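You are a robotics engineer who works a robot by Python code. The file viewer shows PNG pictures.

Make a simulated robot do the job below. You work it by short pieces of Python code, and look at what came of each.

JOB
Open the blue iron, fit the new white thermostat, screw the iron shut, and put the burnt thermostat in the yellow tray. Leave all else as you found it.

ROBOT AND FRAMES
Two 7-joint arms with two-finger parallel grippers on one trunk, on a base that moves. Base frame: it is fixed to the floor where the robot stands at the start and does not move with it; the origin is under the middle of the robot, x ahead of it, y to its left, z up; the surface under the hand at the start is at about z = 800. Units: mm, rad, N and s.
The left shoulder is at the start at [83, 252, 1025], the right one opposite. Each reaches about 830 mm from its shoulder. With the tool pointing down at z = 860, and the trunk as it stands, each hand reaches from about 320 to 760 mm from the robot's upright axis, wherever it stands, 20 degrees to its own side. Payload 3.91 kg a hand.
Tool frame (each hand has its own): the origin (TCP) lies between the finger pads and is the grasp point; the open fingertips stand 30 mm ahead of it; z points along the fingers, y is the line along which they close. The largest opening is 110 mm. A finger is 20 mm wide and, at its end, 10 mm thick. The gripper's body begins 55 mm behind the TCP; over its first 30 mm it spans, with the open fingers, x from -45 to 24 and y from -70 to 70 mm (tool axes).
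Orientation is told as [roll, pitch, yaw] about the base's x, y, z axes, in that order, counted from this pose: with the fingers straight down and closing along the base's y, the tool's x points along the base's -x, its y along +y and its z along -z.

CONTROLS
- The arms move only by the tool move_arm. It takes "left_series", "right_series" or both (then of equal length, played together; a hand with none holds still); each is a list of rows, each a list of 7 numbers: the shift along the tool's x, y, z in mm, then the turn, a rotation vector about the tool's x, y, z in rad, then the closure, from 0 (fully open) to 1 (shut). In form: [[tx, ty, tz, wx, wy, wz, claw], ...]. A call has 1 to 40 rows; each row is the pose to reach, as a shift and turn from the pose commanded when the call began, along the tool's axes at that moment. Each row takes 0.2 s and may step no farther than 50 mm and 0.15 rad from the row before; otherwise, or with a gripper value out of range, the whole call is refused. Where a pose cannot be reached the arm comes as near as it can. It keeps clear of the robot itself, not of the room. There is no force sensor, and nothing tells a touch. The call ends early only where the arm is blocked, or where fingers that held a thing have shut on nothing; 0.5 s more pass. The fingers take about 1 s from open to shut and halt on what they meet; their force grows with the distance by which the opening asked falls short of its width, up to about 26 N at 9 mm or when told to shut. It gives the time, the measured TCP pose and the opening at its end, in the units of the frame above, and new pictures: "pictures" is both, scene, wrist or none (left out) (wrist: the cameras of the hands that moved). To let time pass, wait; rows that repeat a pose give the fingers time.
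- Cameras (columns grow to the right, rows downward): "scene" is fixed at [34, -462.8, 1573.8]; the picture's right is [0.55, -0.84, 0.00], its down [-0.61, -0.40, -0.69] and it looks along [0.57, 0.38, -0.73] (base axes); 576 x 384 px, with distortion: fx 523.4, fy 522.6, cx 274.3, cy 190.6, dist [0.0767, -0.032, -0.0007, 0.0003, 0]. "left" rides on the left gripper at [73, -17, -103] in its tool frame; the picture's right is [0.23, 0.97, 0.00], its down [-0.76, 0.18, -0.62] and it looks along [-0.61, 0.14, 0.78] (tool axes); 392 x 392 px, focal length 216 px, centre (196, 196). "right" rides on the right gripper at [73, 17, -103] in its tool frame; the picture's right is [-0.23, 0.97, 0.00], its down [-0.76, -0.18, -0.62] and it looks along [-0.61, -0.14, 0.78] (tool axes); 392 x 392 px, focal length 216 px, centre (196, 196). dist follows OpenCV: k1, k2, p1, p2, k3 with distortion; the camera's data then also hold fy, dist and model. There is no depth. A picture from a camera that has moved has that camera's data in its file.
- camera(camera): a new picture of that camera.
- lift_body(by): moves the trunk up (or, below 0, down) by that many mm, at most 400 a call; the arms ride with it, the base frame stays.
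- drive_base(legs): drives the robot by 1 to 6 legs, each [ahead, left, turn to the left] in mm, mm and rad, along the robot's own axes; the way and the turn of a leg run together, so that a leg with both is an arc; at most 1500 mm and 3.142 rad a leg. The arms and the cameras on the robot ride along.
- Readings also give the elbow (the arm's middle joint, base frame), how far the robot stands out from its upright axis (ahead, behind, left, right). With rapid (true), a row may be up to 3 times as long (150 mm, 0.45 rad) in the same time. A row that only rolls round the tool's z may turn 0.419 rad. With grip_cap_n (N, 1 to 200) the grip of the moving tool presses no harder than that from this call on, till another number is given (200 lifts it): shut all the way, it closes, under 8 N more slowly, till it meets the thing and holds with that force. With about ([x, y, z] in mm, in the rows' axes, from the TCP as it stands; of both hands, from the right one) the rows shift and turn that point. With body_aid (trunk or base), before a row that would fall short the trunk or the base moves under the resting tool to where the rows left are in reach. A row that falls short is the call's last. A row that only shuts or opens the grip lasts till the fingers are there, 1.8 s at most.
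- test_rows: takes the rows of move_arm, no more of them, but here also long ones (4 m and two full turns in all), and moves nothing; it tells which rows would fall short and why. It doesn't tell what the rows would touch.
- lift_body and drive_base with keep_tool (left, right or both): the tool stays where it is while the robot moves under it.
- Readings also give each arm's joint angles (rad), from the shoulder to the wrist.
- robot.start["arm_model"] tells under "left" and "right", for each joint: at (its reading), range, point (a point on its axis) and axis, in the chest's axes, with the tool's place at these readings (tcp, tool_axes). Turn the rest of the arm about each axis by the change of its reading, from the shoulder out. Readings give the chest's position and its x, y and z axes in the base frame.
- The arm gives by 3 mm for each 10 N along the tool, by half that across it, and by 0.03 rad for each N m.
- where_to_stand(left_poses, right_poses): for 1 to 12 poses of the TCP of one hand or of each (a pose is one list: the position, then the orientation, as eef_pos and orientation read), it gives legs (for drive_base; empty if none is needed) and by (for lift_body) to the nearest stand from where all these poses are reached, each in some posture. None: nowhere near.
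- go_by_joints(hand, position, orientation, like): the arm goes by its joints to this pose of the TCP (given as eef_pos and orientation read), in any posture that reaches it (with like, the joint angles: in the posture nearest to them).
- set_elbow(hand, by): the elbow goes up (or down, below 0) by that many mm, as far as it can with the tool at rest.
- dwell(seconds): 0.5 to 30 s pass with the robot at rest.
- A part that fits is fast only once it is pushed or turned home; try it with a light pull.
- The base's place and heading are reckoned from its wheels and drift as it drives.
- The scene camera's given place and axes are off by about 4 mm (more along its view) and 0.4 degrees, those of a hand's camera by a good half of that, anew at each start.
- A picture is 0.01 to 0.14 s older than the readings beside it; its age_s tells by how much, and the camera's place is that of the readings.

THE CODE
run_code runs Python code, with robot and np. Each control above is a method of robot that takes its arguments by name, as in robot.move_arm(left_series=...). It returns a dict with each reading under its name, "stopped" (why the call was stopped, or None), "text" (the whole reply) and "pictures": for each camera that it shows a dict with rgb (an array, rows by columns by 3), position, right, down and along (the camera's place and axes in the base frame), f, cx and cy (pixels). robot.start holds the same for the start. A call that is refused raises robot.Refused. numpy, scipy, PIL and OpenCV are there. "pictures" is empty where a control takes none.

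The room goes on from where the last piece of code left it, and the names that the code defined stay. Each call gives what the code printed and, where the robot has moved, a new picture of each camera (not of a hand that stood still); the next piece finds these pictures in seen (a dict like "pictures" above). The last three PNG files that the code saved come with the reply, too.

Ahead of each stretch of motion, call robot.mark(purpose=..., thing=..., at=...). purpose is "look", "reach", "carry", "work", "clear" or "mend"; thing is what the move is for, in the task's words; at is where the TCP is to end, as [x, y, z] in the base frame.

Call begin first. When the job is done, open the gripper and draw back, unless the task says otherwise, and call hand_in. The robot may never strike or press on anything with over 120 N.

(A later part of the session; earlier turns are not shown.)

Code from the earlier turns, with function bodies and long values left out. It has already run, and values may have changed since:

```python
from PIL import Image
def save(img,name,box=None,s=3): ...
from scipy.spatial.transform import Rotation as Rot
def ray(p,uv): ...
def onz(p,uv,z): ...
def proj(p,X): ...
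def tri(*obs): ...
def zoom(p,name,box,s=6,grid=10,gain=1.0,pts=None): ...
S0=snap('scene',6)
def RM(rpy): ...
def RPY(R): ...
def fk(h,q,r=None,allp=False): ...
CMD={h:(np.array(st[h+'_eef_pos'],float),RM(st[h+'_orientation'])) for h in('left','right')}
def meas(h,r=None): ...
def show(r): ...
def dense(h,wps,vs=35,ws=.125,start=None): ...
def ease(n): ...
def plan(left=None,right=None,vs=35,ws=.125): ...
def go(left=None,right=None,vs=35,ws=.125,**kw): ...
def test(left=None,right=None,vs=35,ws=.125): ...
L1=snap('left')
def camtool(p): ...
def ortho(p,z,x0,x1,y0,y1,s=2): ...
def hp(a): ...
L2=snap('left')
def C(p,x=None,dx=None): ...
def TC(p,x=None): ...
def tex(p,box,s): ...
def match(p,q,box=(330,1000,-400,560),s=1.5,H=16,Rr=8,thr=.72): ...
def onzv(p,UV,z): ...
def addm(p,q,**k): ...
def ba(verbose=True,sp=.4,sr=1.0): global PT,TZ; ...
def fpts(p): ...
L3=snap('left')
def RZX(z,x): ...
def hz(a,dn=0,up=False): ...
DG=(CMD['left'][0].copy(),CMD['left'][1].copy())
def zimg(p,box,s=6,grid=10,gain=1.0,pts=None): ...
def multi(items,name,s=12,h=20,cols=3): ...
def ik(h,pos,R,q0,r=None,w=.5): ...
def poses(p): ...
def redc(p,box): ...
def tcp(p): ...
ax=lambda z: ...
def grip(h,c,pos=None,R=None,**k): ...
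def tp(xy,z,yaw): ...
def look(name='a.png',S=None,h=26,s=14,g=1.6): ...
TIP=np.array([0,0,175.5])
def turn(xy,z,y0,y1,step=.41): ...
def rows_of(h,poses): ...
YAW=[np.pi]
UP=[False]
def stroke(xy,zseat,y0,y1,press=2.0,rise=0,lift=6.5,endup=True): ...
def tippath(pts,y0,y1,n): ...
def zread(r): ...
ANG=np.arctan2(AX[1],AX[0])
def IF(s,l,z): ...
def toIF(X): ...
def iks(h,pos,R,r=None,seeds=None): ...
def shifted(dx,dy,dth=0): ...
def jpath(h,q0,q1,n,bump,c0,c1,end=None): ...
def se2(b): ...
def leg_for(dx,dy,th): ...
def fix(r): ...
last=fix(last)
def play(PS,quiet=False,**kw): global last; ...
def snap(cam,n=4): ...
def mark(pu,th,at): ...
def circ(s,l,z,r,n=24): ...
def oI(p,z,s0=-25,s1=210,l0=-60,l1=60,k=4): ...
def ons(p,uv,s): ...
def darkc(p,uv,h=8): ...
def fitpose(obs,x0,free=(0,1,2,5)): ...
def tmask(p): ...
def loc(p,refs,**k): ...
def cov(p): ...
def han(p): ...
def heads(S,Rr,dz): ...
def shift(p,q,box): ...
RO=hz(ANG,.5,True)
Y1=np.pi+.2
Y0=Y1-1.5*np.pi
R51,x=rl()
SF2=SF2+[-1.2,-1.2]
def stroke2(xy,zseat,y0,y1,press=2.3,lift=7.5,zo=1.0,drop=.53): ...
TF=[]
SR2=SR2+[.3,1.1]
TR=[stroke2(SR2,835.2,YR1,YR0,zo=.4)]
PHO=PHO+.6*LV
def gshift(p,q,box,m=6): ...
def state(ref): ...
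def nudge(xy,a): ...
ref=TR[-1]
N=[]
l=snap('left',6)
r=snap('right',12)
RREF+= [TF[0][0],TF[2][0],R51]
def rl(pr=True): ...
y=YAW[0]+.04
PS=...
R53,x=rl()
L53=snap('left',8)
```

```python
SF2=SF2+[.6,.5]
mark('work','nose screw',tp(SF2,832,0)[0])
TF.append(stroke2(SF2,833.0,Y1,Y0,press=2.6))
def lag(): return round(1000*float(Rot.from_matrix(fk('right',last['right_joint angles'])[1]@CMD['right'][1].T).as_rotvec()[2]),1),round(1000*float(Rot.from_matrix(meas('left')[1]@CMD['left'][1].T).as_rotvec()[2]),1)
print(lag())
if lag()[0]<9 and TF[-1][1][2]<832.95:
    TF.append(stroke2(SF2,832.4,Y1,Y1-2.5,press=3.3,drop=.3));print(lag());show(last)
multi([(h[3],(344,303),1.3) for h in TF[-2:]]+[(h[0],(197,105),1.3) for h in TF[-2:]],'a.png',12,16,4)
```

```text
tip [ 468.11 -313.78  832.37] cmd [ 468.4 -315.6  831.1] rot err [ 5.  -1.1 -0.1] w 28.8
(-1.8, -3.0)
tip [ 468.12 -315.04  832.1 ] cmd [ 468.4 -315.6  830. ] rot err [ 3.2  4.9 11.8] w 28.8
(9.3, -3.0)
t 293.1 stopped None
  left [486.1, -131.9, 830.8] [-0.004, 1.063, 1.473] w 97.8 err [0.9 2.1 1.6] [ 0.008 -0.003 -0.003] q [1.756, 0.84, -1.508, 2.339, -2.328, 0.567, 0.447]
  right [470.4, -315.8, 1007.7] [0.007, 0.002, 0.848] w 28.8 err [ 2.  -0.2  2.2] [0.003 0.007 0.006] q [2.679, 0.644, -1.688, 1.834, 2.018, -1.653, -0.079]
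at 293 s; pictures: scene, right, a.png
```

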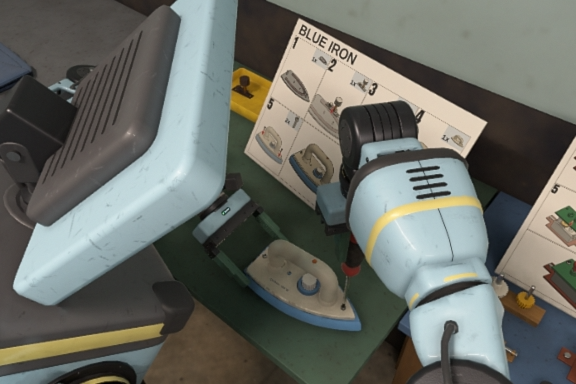

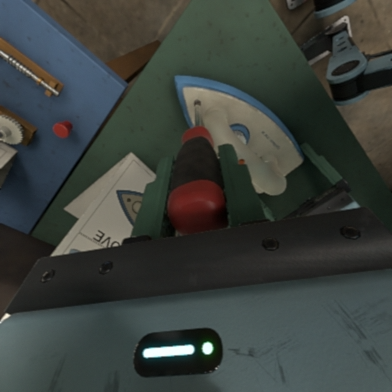

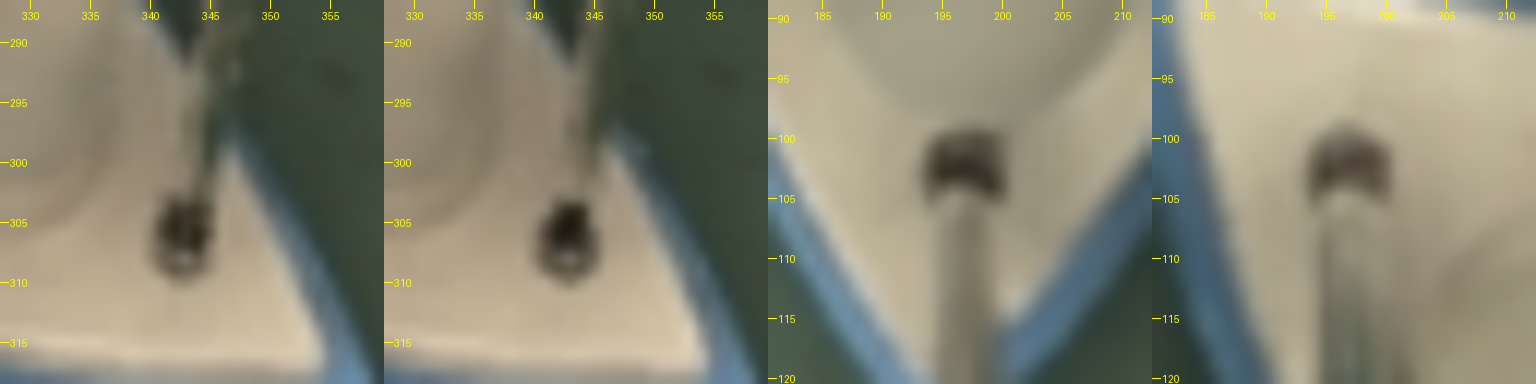

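```python
for a in(.41,.41,.35,.3):
    nudge(SF2,a);r,x=rl();g=lag();yc=poses(r)[3][5];print(g,yc)
    if (g[0]+yc)/2>16.3 or last['right_width']>29.3 or x[2]>832.8: break
```

```text
tip [ 467.94 -314.81  832.39] cmd [ 468.4 -315.6  829.9] rot err [ 4.6  3.7 12. ] w 28.8
(9.4, -3.0) 12.0
tip [ 467.89 -314.63  832.21] cmd [ 468.4 -315.6  829.9] rot err [ 5.2  3.1 12.4] w 28.8
(13.9, -3.0) 12.4
tip [ 467.92 -314.28  832.37] cmd [ 468.4 -315.6  829.8] rot err [ 5.5  3.8 11. ] w 28.8
(12.0, -3.0) 11.0
tip [ 467.96 -314.24  831.97] cmd [ 468.4 -315.6  829.8] rot err [ 5.6  5.2 17.5] w 28.8
(19.1, -3.0) 17.5
at 295 s; pictures: scene, right
```

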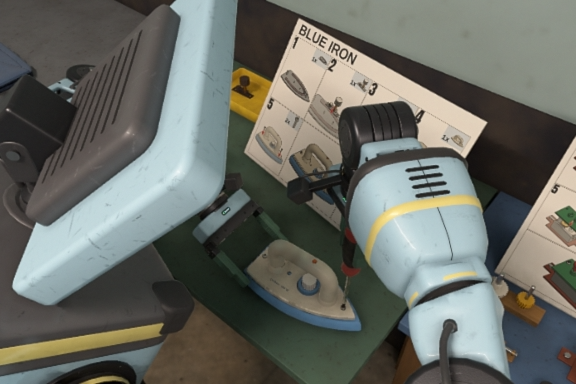

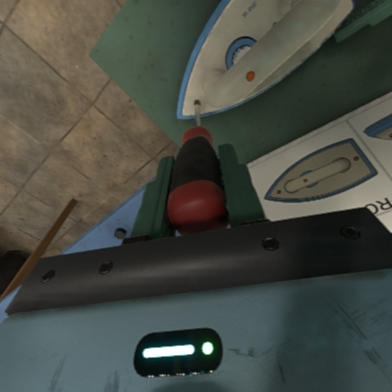

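```python
HL2=np.array([532,-95,955.]);RL2=RO
RR2=RZX(-RL2[:,0],RM([0,0,ANG+np.pi/2])[:,0]);HR2=HL2+RL2@[45.5,0,18]+[.3,1,1]
print(HR2,RPY(RR2),HR2+RR2@TIP)
y=YAW[0]+.04
pr0=[(*tp(SF2,z,y),1.) for z in(832,837,846)];pl0=[(PHO,RO,c) for c in(.35,.1,0)]
WL=[(PHO+[1,10,32],),(HL2,RL2,.35)]
WR=[(np.array([505,-300,1035.]),RM([.05,0,-.45])),(np.array([525,-225,1015.]),RM([.35,0,-.2])),(HR2,RR2)]
Tl,fl=dense('left',[(PHO+[1,10,32],None,0),(HL2,RL2,.3)],start=(PHO,RO));Tr,fr=dense('right',WR,vs=28,start=pr0[-1][:2])
pl=pl0+[(*fl(s)[:2],max(0,.3*(s-.4)/.6)) for s in ease(7)];pr=pr0+[fr(s) for s in ease(int(Tr+3))];pl+=[pl[-1]]*(len(pr)-len(pl))
print(robot.test_rows(left_series=rows_of('left',pl),right_series=rows_of('right',pr))['text'])
RD2=DG[1]@np.diag([-1.,-1,1])
test(left=WL+[([560,-10,950],hz(ANG+.1,.9,True)),([615,150,905],RM([0,.1,2.6])),(DG[0]+[0,0,35],RD2),(DG[0],)])
```

```text
[ 528.87210225 -131.45380892  987.30034687] [ 0.5         0.         -0.09126907] [536.54075003 -47.6648252  833.28460726]
every row is in reach
24 every row is in reach
at 295 s; pictures: scene
```

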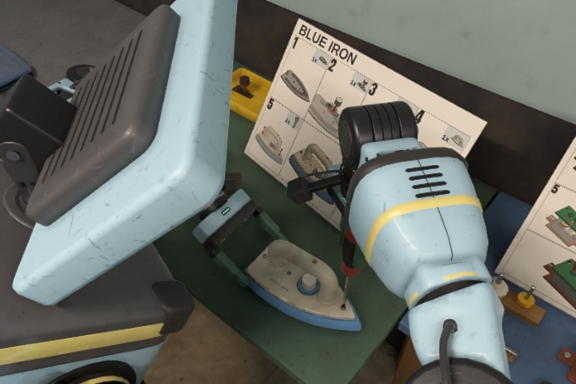

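```python
WR=[(np.array([503,-318,1035.]),RM([.03,0,-.47])),(np.array([527,-230,1015.]),RM([.35,0,-.2])),(HR2,RR2)]
Tr,fr=dense('right',WR,vs=28,start=pr0[-1][:2])
pr=pr0+[fr(s) for s in ease(int(Tr+3))];pl=pl[:10];pl+=[pl[-1]]*(len(pr)-len(pl))
print([toIF(p+R@TIP).round().tolist() for p,R,c in pr])
mark('carry','screwdriver',HR2)
play({'left':pl,'right':pr},grip_cap_n=200)
L54=snap('left',6);R54=snap('right',6);S54=snap('scene',6)
tl,Rl=tcp(L54);tr,Rr=tcp(R54);print(Rl.T@(tr-tl),Rl.T@Rr[:,2])
zoom(L54,'a.png',(80,20,320,250),4,20,gain=1.5,pts=proj(TC(L54),[[x,y,18] for x in(-10,0,10,30) for y in(-13,13)]))
zoom(R54,'b.png',(100,40,300,250),5,20,gain=1.8)
```

```text
[[164.0, -1.0, 832.0], [164.0, -1.0, 837.0], [164.0, -1.0, 846.0], [163.0, 13.0, 852.0], [159.0, 33.0, 859.0], [138.0, 45.0, 859.0], [99.0, 53.0, 856.0], [55.0, 56.0, 852.0], [14.0, 56.0, 850.0], [-16.0, 53.0, 846.0], [-45.0, 50.0, 842.0], [-74.0, 47.0, 838.0], [-97.0, 44.0, 835.0], [-109.0, 42.0, 833.0]]
t 298.6 stopped None
  left [534.6, -96.3, 957.5] [-0.004, 1.063, 1.475] w 77.2 err [ 2.6 -1.3  2.5] [ 0.008 -0.003 -0.001] q [2.128, 1.011, -1.435, 2.332, -1.63, 0.6, 0.126]
  right [530.4, -132.5, 989.1] [0.504, -0.003, -0.088] w 28.8 err [ 1.5 -1.   1.8] [ 0.004 -0.003  0.003] q [2.424, 0.363, -1.492, 1.712, 2.084, -1.262, 1.028]
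[46.13389559  3.20688388 14.04602375] [-0.99999093  0.00412889  0.0010432 ]
at 299 s; pictures: scene, right, left, a.png, b.png
```

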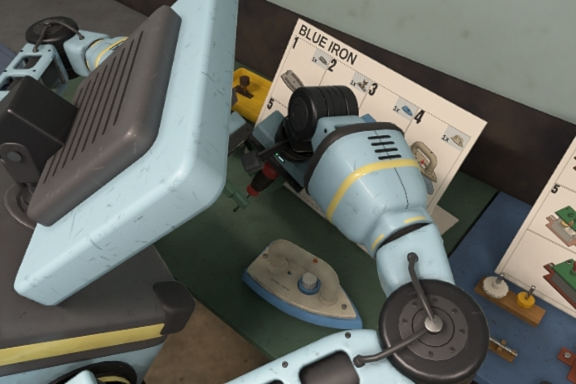

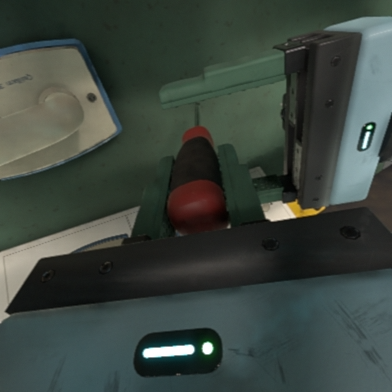

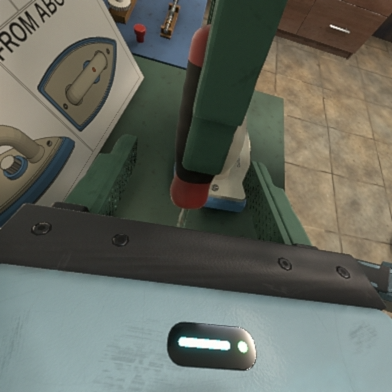

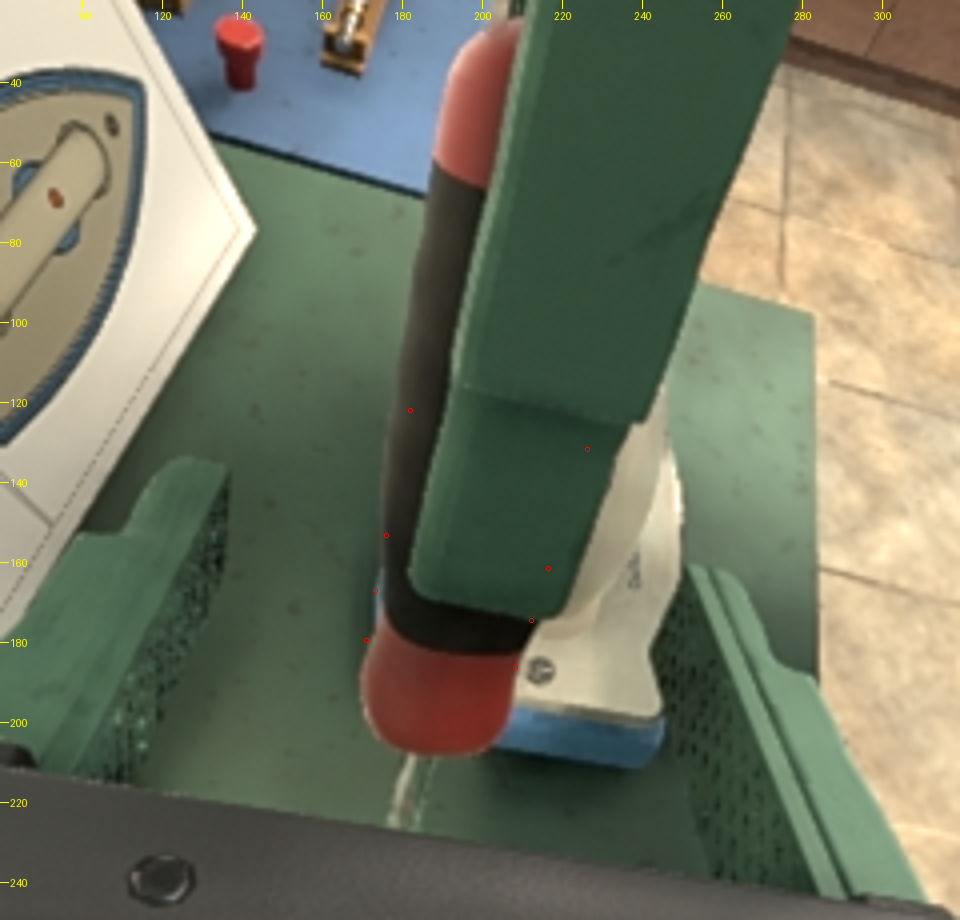

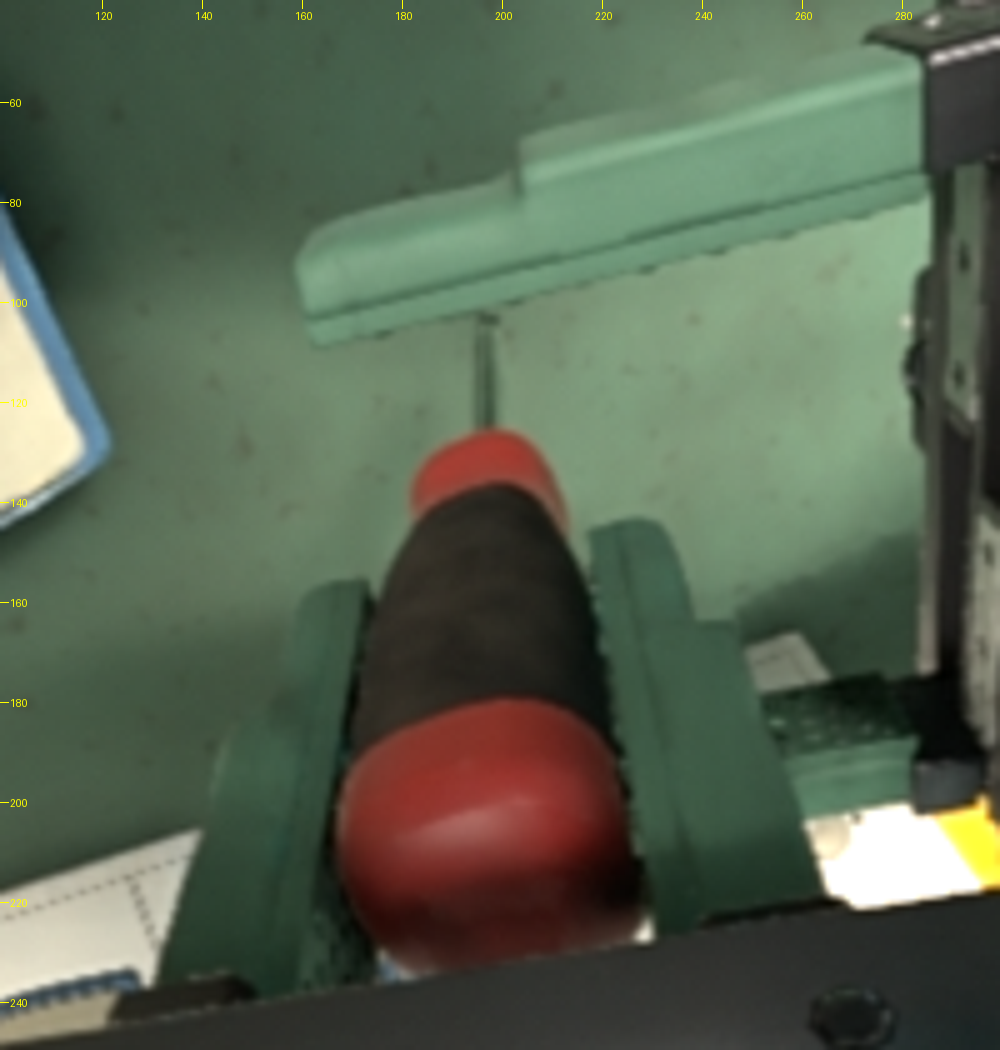

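```python
X=onz(TC(R54),(162.5,108.8),36.4);print(X)
zl=30+X[1];yl=38.6-X[0];print('axis in left tool: y',yl,'z',zl, onz(TC(L54),(189.3,194),zl),onz(TC(L54),(180.8,223),zl))
dy=(yl+onz(TC(L54),(189.3,194),zl)[1])/2
HL3=HL2+RL2@[0,dy,zl-20.5];print(HL3-HL2)
assert np.linalg.norm(HL3-HL2)<14
mark('reach','screwdriver',HL3)
play({'left':[(HL2*.4+HL3*.6,RL2,.5),(HL3,RL2,.66),(HL3,RL2,1.)]})
R55=snap('right',6);L55=snap('left',4)
zoom(R55,'a.png',(130,80,270,220),6,10,gain=1.8)
```

```text
[ 38.41955754 -13.31068798  36.4       ]
axis in left tool: y 0.18044245539739734 z 16.689312020157328 [-18.39244876   1.3079964   16.68931202] [-48.26096663   0.73401768  16.68931202]
[-0.43632405  3.3981043   1.82694114]
t 299.8 stopped None
  left [533.0, -91.3, 957.9] [-0.005, 1.06, 1.475] w 27.9 err [1.4 0.3 1.1] [ 0.011 -0.003 -0.   ] q [2.128, 1.025, -1.431, 2.339, -1.616, 0.602, 0.115]
  right [530.3, -132.9, 988.8] [0.506, 0.0, -0.09] w 28.8 err [ 1.4 -1.4  1.5] [ 0.006 -0.001  0.001] q [2.423, 0.363, -1.492, 1.712, 2.086, -1.262, 1.028]
at 300 s; pictures: scene, left, a.png
```

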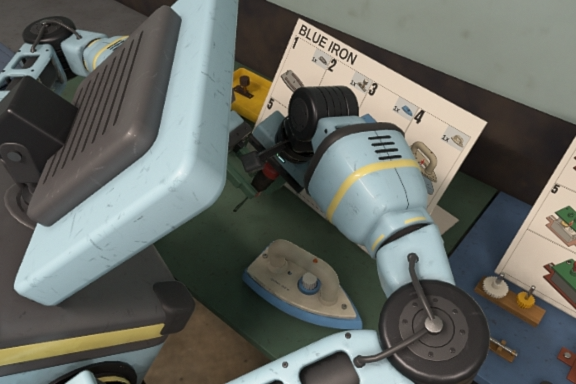

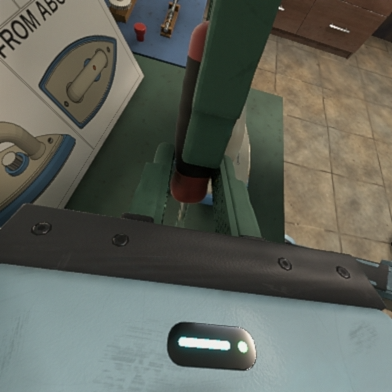

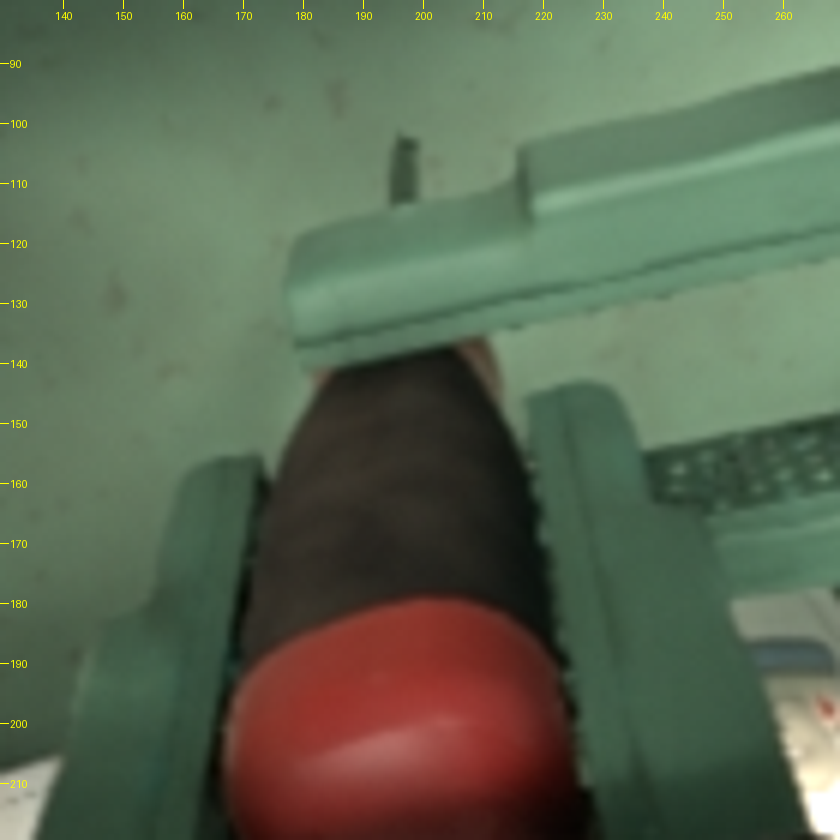

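```python
mark('clear','screwdriver',HR2-RR2[:,2]*80)
play({'right':[(HR2,RR2,.45)]},quiet=True)
RD2=RM([0,-.062,.015])@np.diag([-1.,-1,1]);PD=np.array([620.5,183.5,831.])
pr=plan(right=[(HR2-RR2[:,2]*75,),([500,-270,1060],[.2,0,-.2],0),([440,-400,1010],[0,0,-.3],0)])['right']
pl=plan(left=[([560,-10,950],hz(ANG+.1,.9,True)),([612,150,905],RM([0,.1,2.6])),(PD+[0,0,35],RD2),(PD+[0,0,6],)])['left']
pl=[(*CMD['left'],1.)]*4+pl;pr+=[pr[-1]]*(len(pl)-len(pr))
print(len(pl),robot.test_rows(left_series=rows_of('left',pl),right_series=rows_of('right',pr))['text'])
print([(p+R@[-130,0,20]).round().tolist() for p,R,c in pl[3::2]]);print([(p+R@[100,-17,-110]).round().tolist() for p,R,c in pl[3::2]])
```

```text
24 every row is in reach
[[536.0, -47.0, 833.0], [547.0, 8.0, 840.0], [559.0, 78.0, 853.0], [548.0, 126.0, 858.0], [536.0, 164.0, 863.0], [524.0, 193.0, 867.0], [512.0, 211.0, 870.0], [501.0, 215.0, 871.0], [494.0, 206.0, 861.0], [492.0, 186.0, 843.0], [492.0, 182.0, 809.0]]
[[553.0, -45.0, 1097.0], [563.0, -32.0, 1101.0], [577.0, -20.0, 1098.0], [602.0, 8.0, 1089.0], [629.0, 39.0, 1076.0], [655.0, 69.0, 1060.0], [679.0, 97.0, 1042.0], [699.0, 125.0, 1022.0], [710.0, 165.0, 1009.0], [714.0, 198.0, 987.0], [713.0, 202.0, 953.0]]
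at 301 s; pictures: scene, right
```

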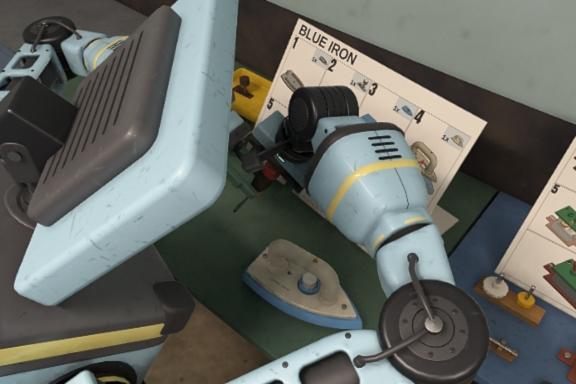

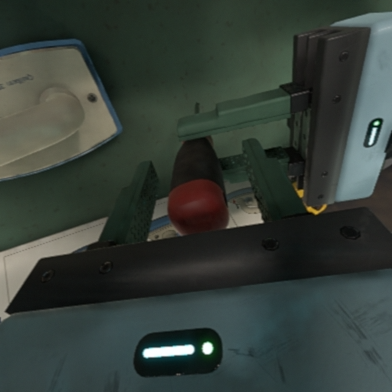

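```python
pl+=[(PD+[0,0,z],RD2,1.) for z in(2.5,.3)];pr+=[pr[-1]]*2
mark('carry','screwdriver',PD)
play({'left':pl,'right':pr})
L56=snap('left',6);t,R=loc(L56,[L1,L2,L3]);print(t,RPY(R),t+R@[0,0,20.5],t+R@[-130,0,20.5],t+R@[0,0,30])
```

```text
t 306.1 stopped None
  left [622.0, 184.7, 833.8] [-0.006, 0.066, -3.124] w 27.9 err [1.5 1.2 2.5] [ 0.006 -0.004  0.003] q [2.204, 1.374, -1.623, 2.241, -1.641, 1.538, 1.299]
  right [440.3, -398.4, 1011.6] [0.005, 0.003, -0.298] w 109.9 err [0.3 1.6 1.6] [0.006 0.001 0.002] q [2.62, 0.86, -1.614, 1.854, 1.944, -1.77, 0.909]
loc n 52 med 0.05 dx [ 0.2  0.5  0.1  2.6 -1.3  0.7]
[622.34569922 183.82105406 832.63496313] [-0.00355367  0.06546217 -3.1263649 ] [623.68544213 183.91431544 812.17900089] [493.97892678 181.93902355 803.67499601] [624.3062986  183.95753413 802.69940863]
at 306 s; pictures: scene, right, left
```

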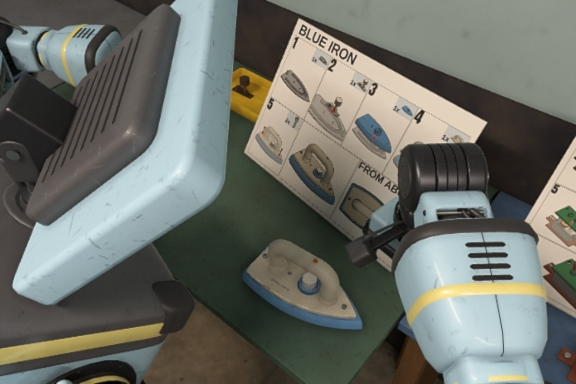

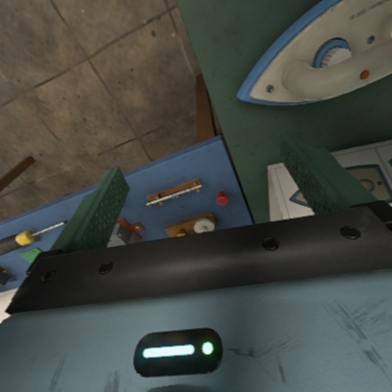

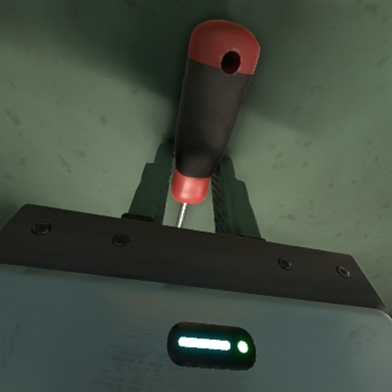

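```python
mark('clear','screwdriver',[620,184,980])
play({'left':[(PD+[0,0,-.3],RD2,.76),(PD+[0,0,-.3],RD2,.55)]},quiet=True)
go(left=[(PD+[0,0,45],None,.45),([620,184,980],None,0)])
L57=snap('left',6);S57=snap('scene',8);R57=snap('right',8);loc(L57,[L1,L2,L3])
save(np.clip(np.hstack([ortho(C(L1),810,470,730,130,240,3),ortho(C(L57),810,470,730,130,240,3)])*1.2,0,255),'a.png',None,1)
o=Image.new('RGB',(1450,1200));o.paste(zimg(S0,(230,225,375,345),5,10,1.4),(0,0));o.paste(zimg(S57,(230,225,375,345),5,10,1.4),(725,0));o.paste(zimg(S57,(215,50,290,125),8,10,1.2),(0,600));o.paste(zimg(R57,(230,5,375,125),5,10,1.4),(725,600));o.save('b.png')
print('sheet',gshift(S0,S57,(300,30,400,130)),'tray',gshift(S0,S57,(245,70,262,80)))
```

```text
t 308.5 stopped None
  left [621.3, 183.6, 981.3] [-0.006, 0.068, -3.128] w 109.9 err [ 1.3 -0.4  1.3] [ 0.006 -0.006 -0.001] q [2.505, 1.295, -1.459, 2.131, -1.323, 1.871, 1.299]
  right [440.4, -398.5, 1011.5] [0.005, 0.003, -0.298] w 109.9 err [0.4 1.5 1.5] [0.006 0.001 0.002] q [2.651, 0.859, -1.649, 1.852, 1.96, -1.754, 0.902]
loc n 225 med 0.04 dx [ 1.2 -0.8  0.2  0.9 -1.6  0.3]
sheet [0. 0.] tray [6. 3.]
at 308 s; pictures: scene, left, a.png, b.png
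```

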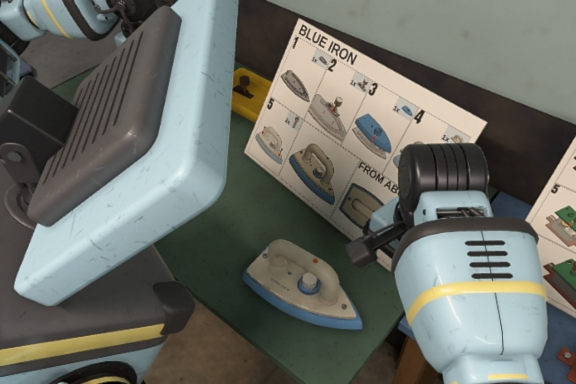

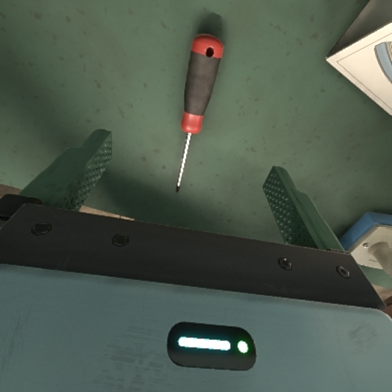

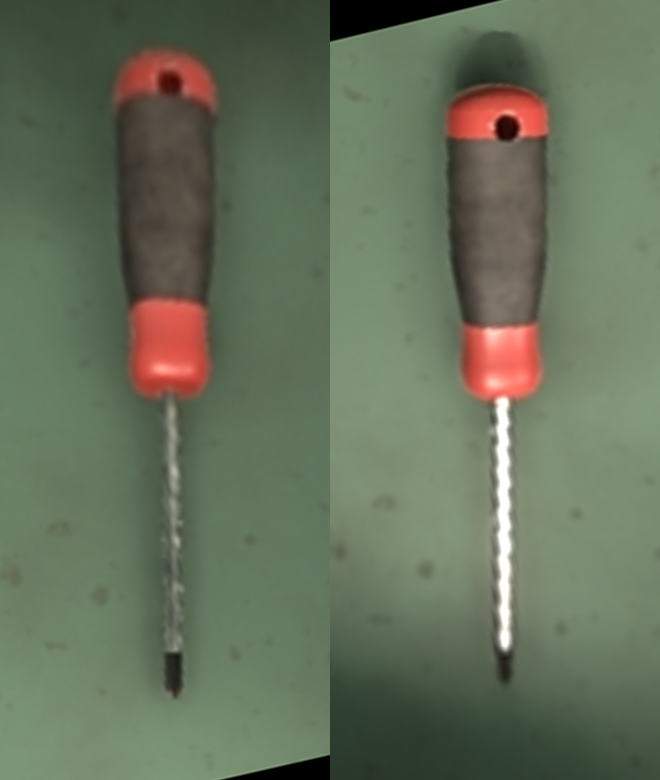

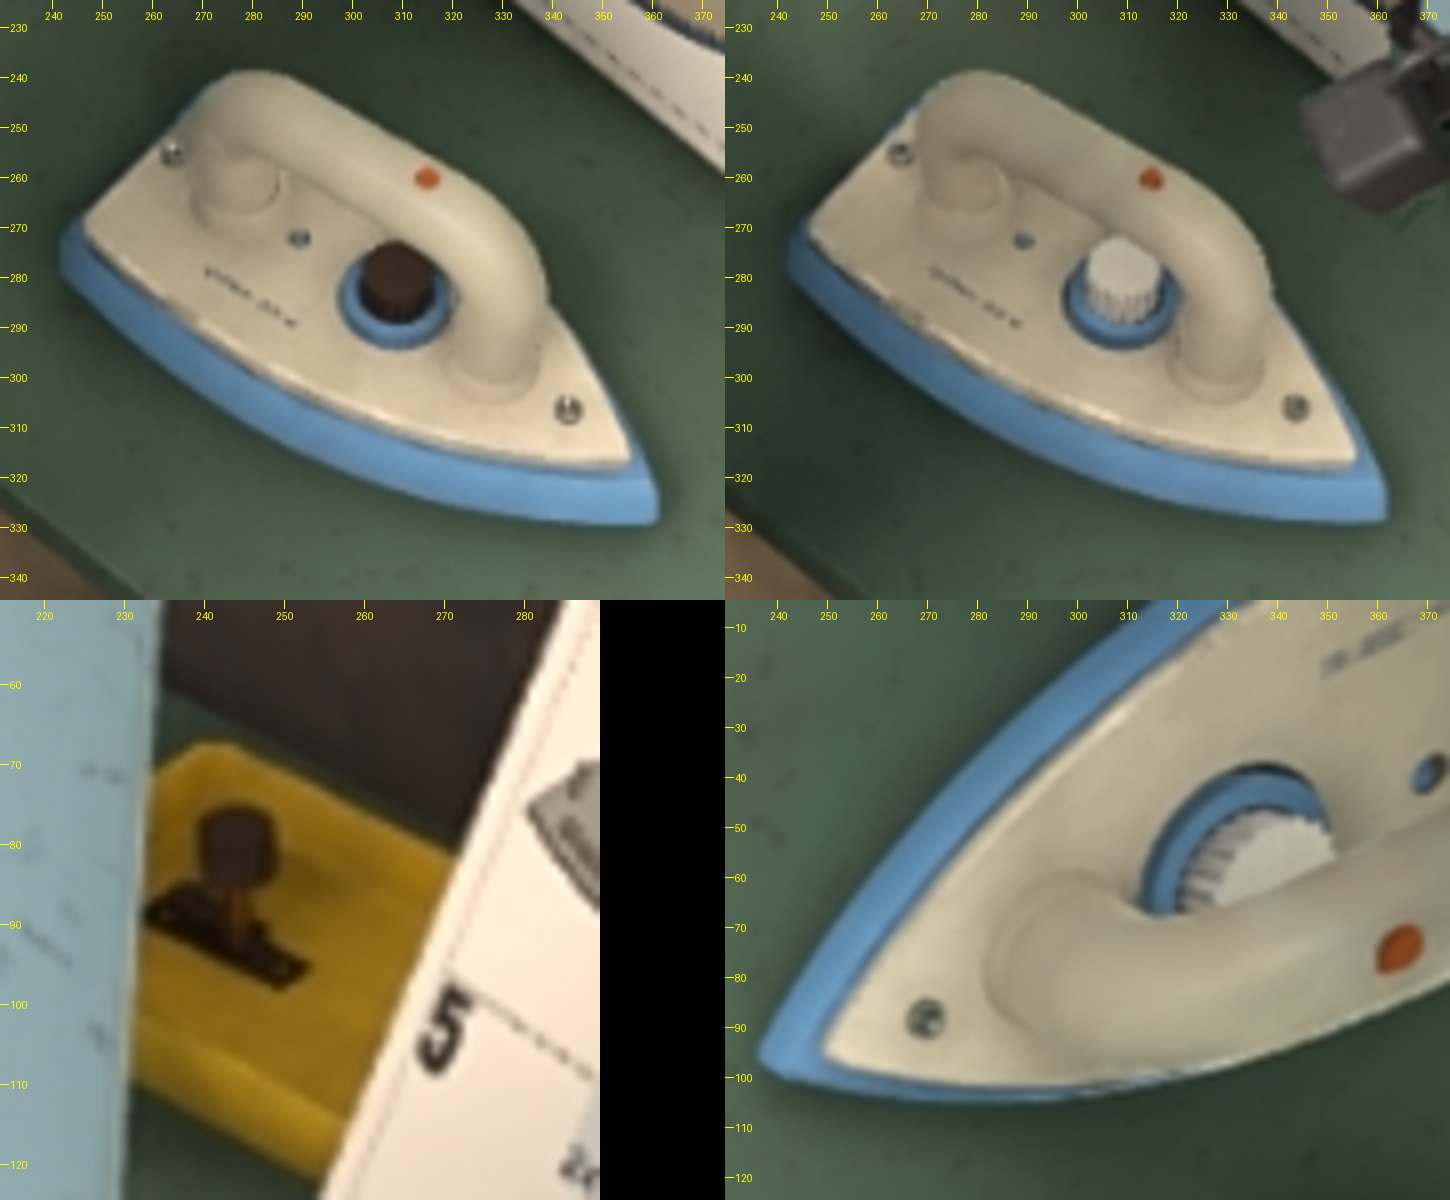

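Request:
hand_in()

```text
Handed in.
```

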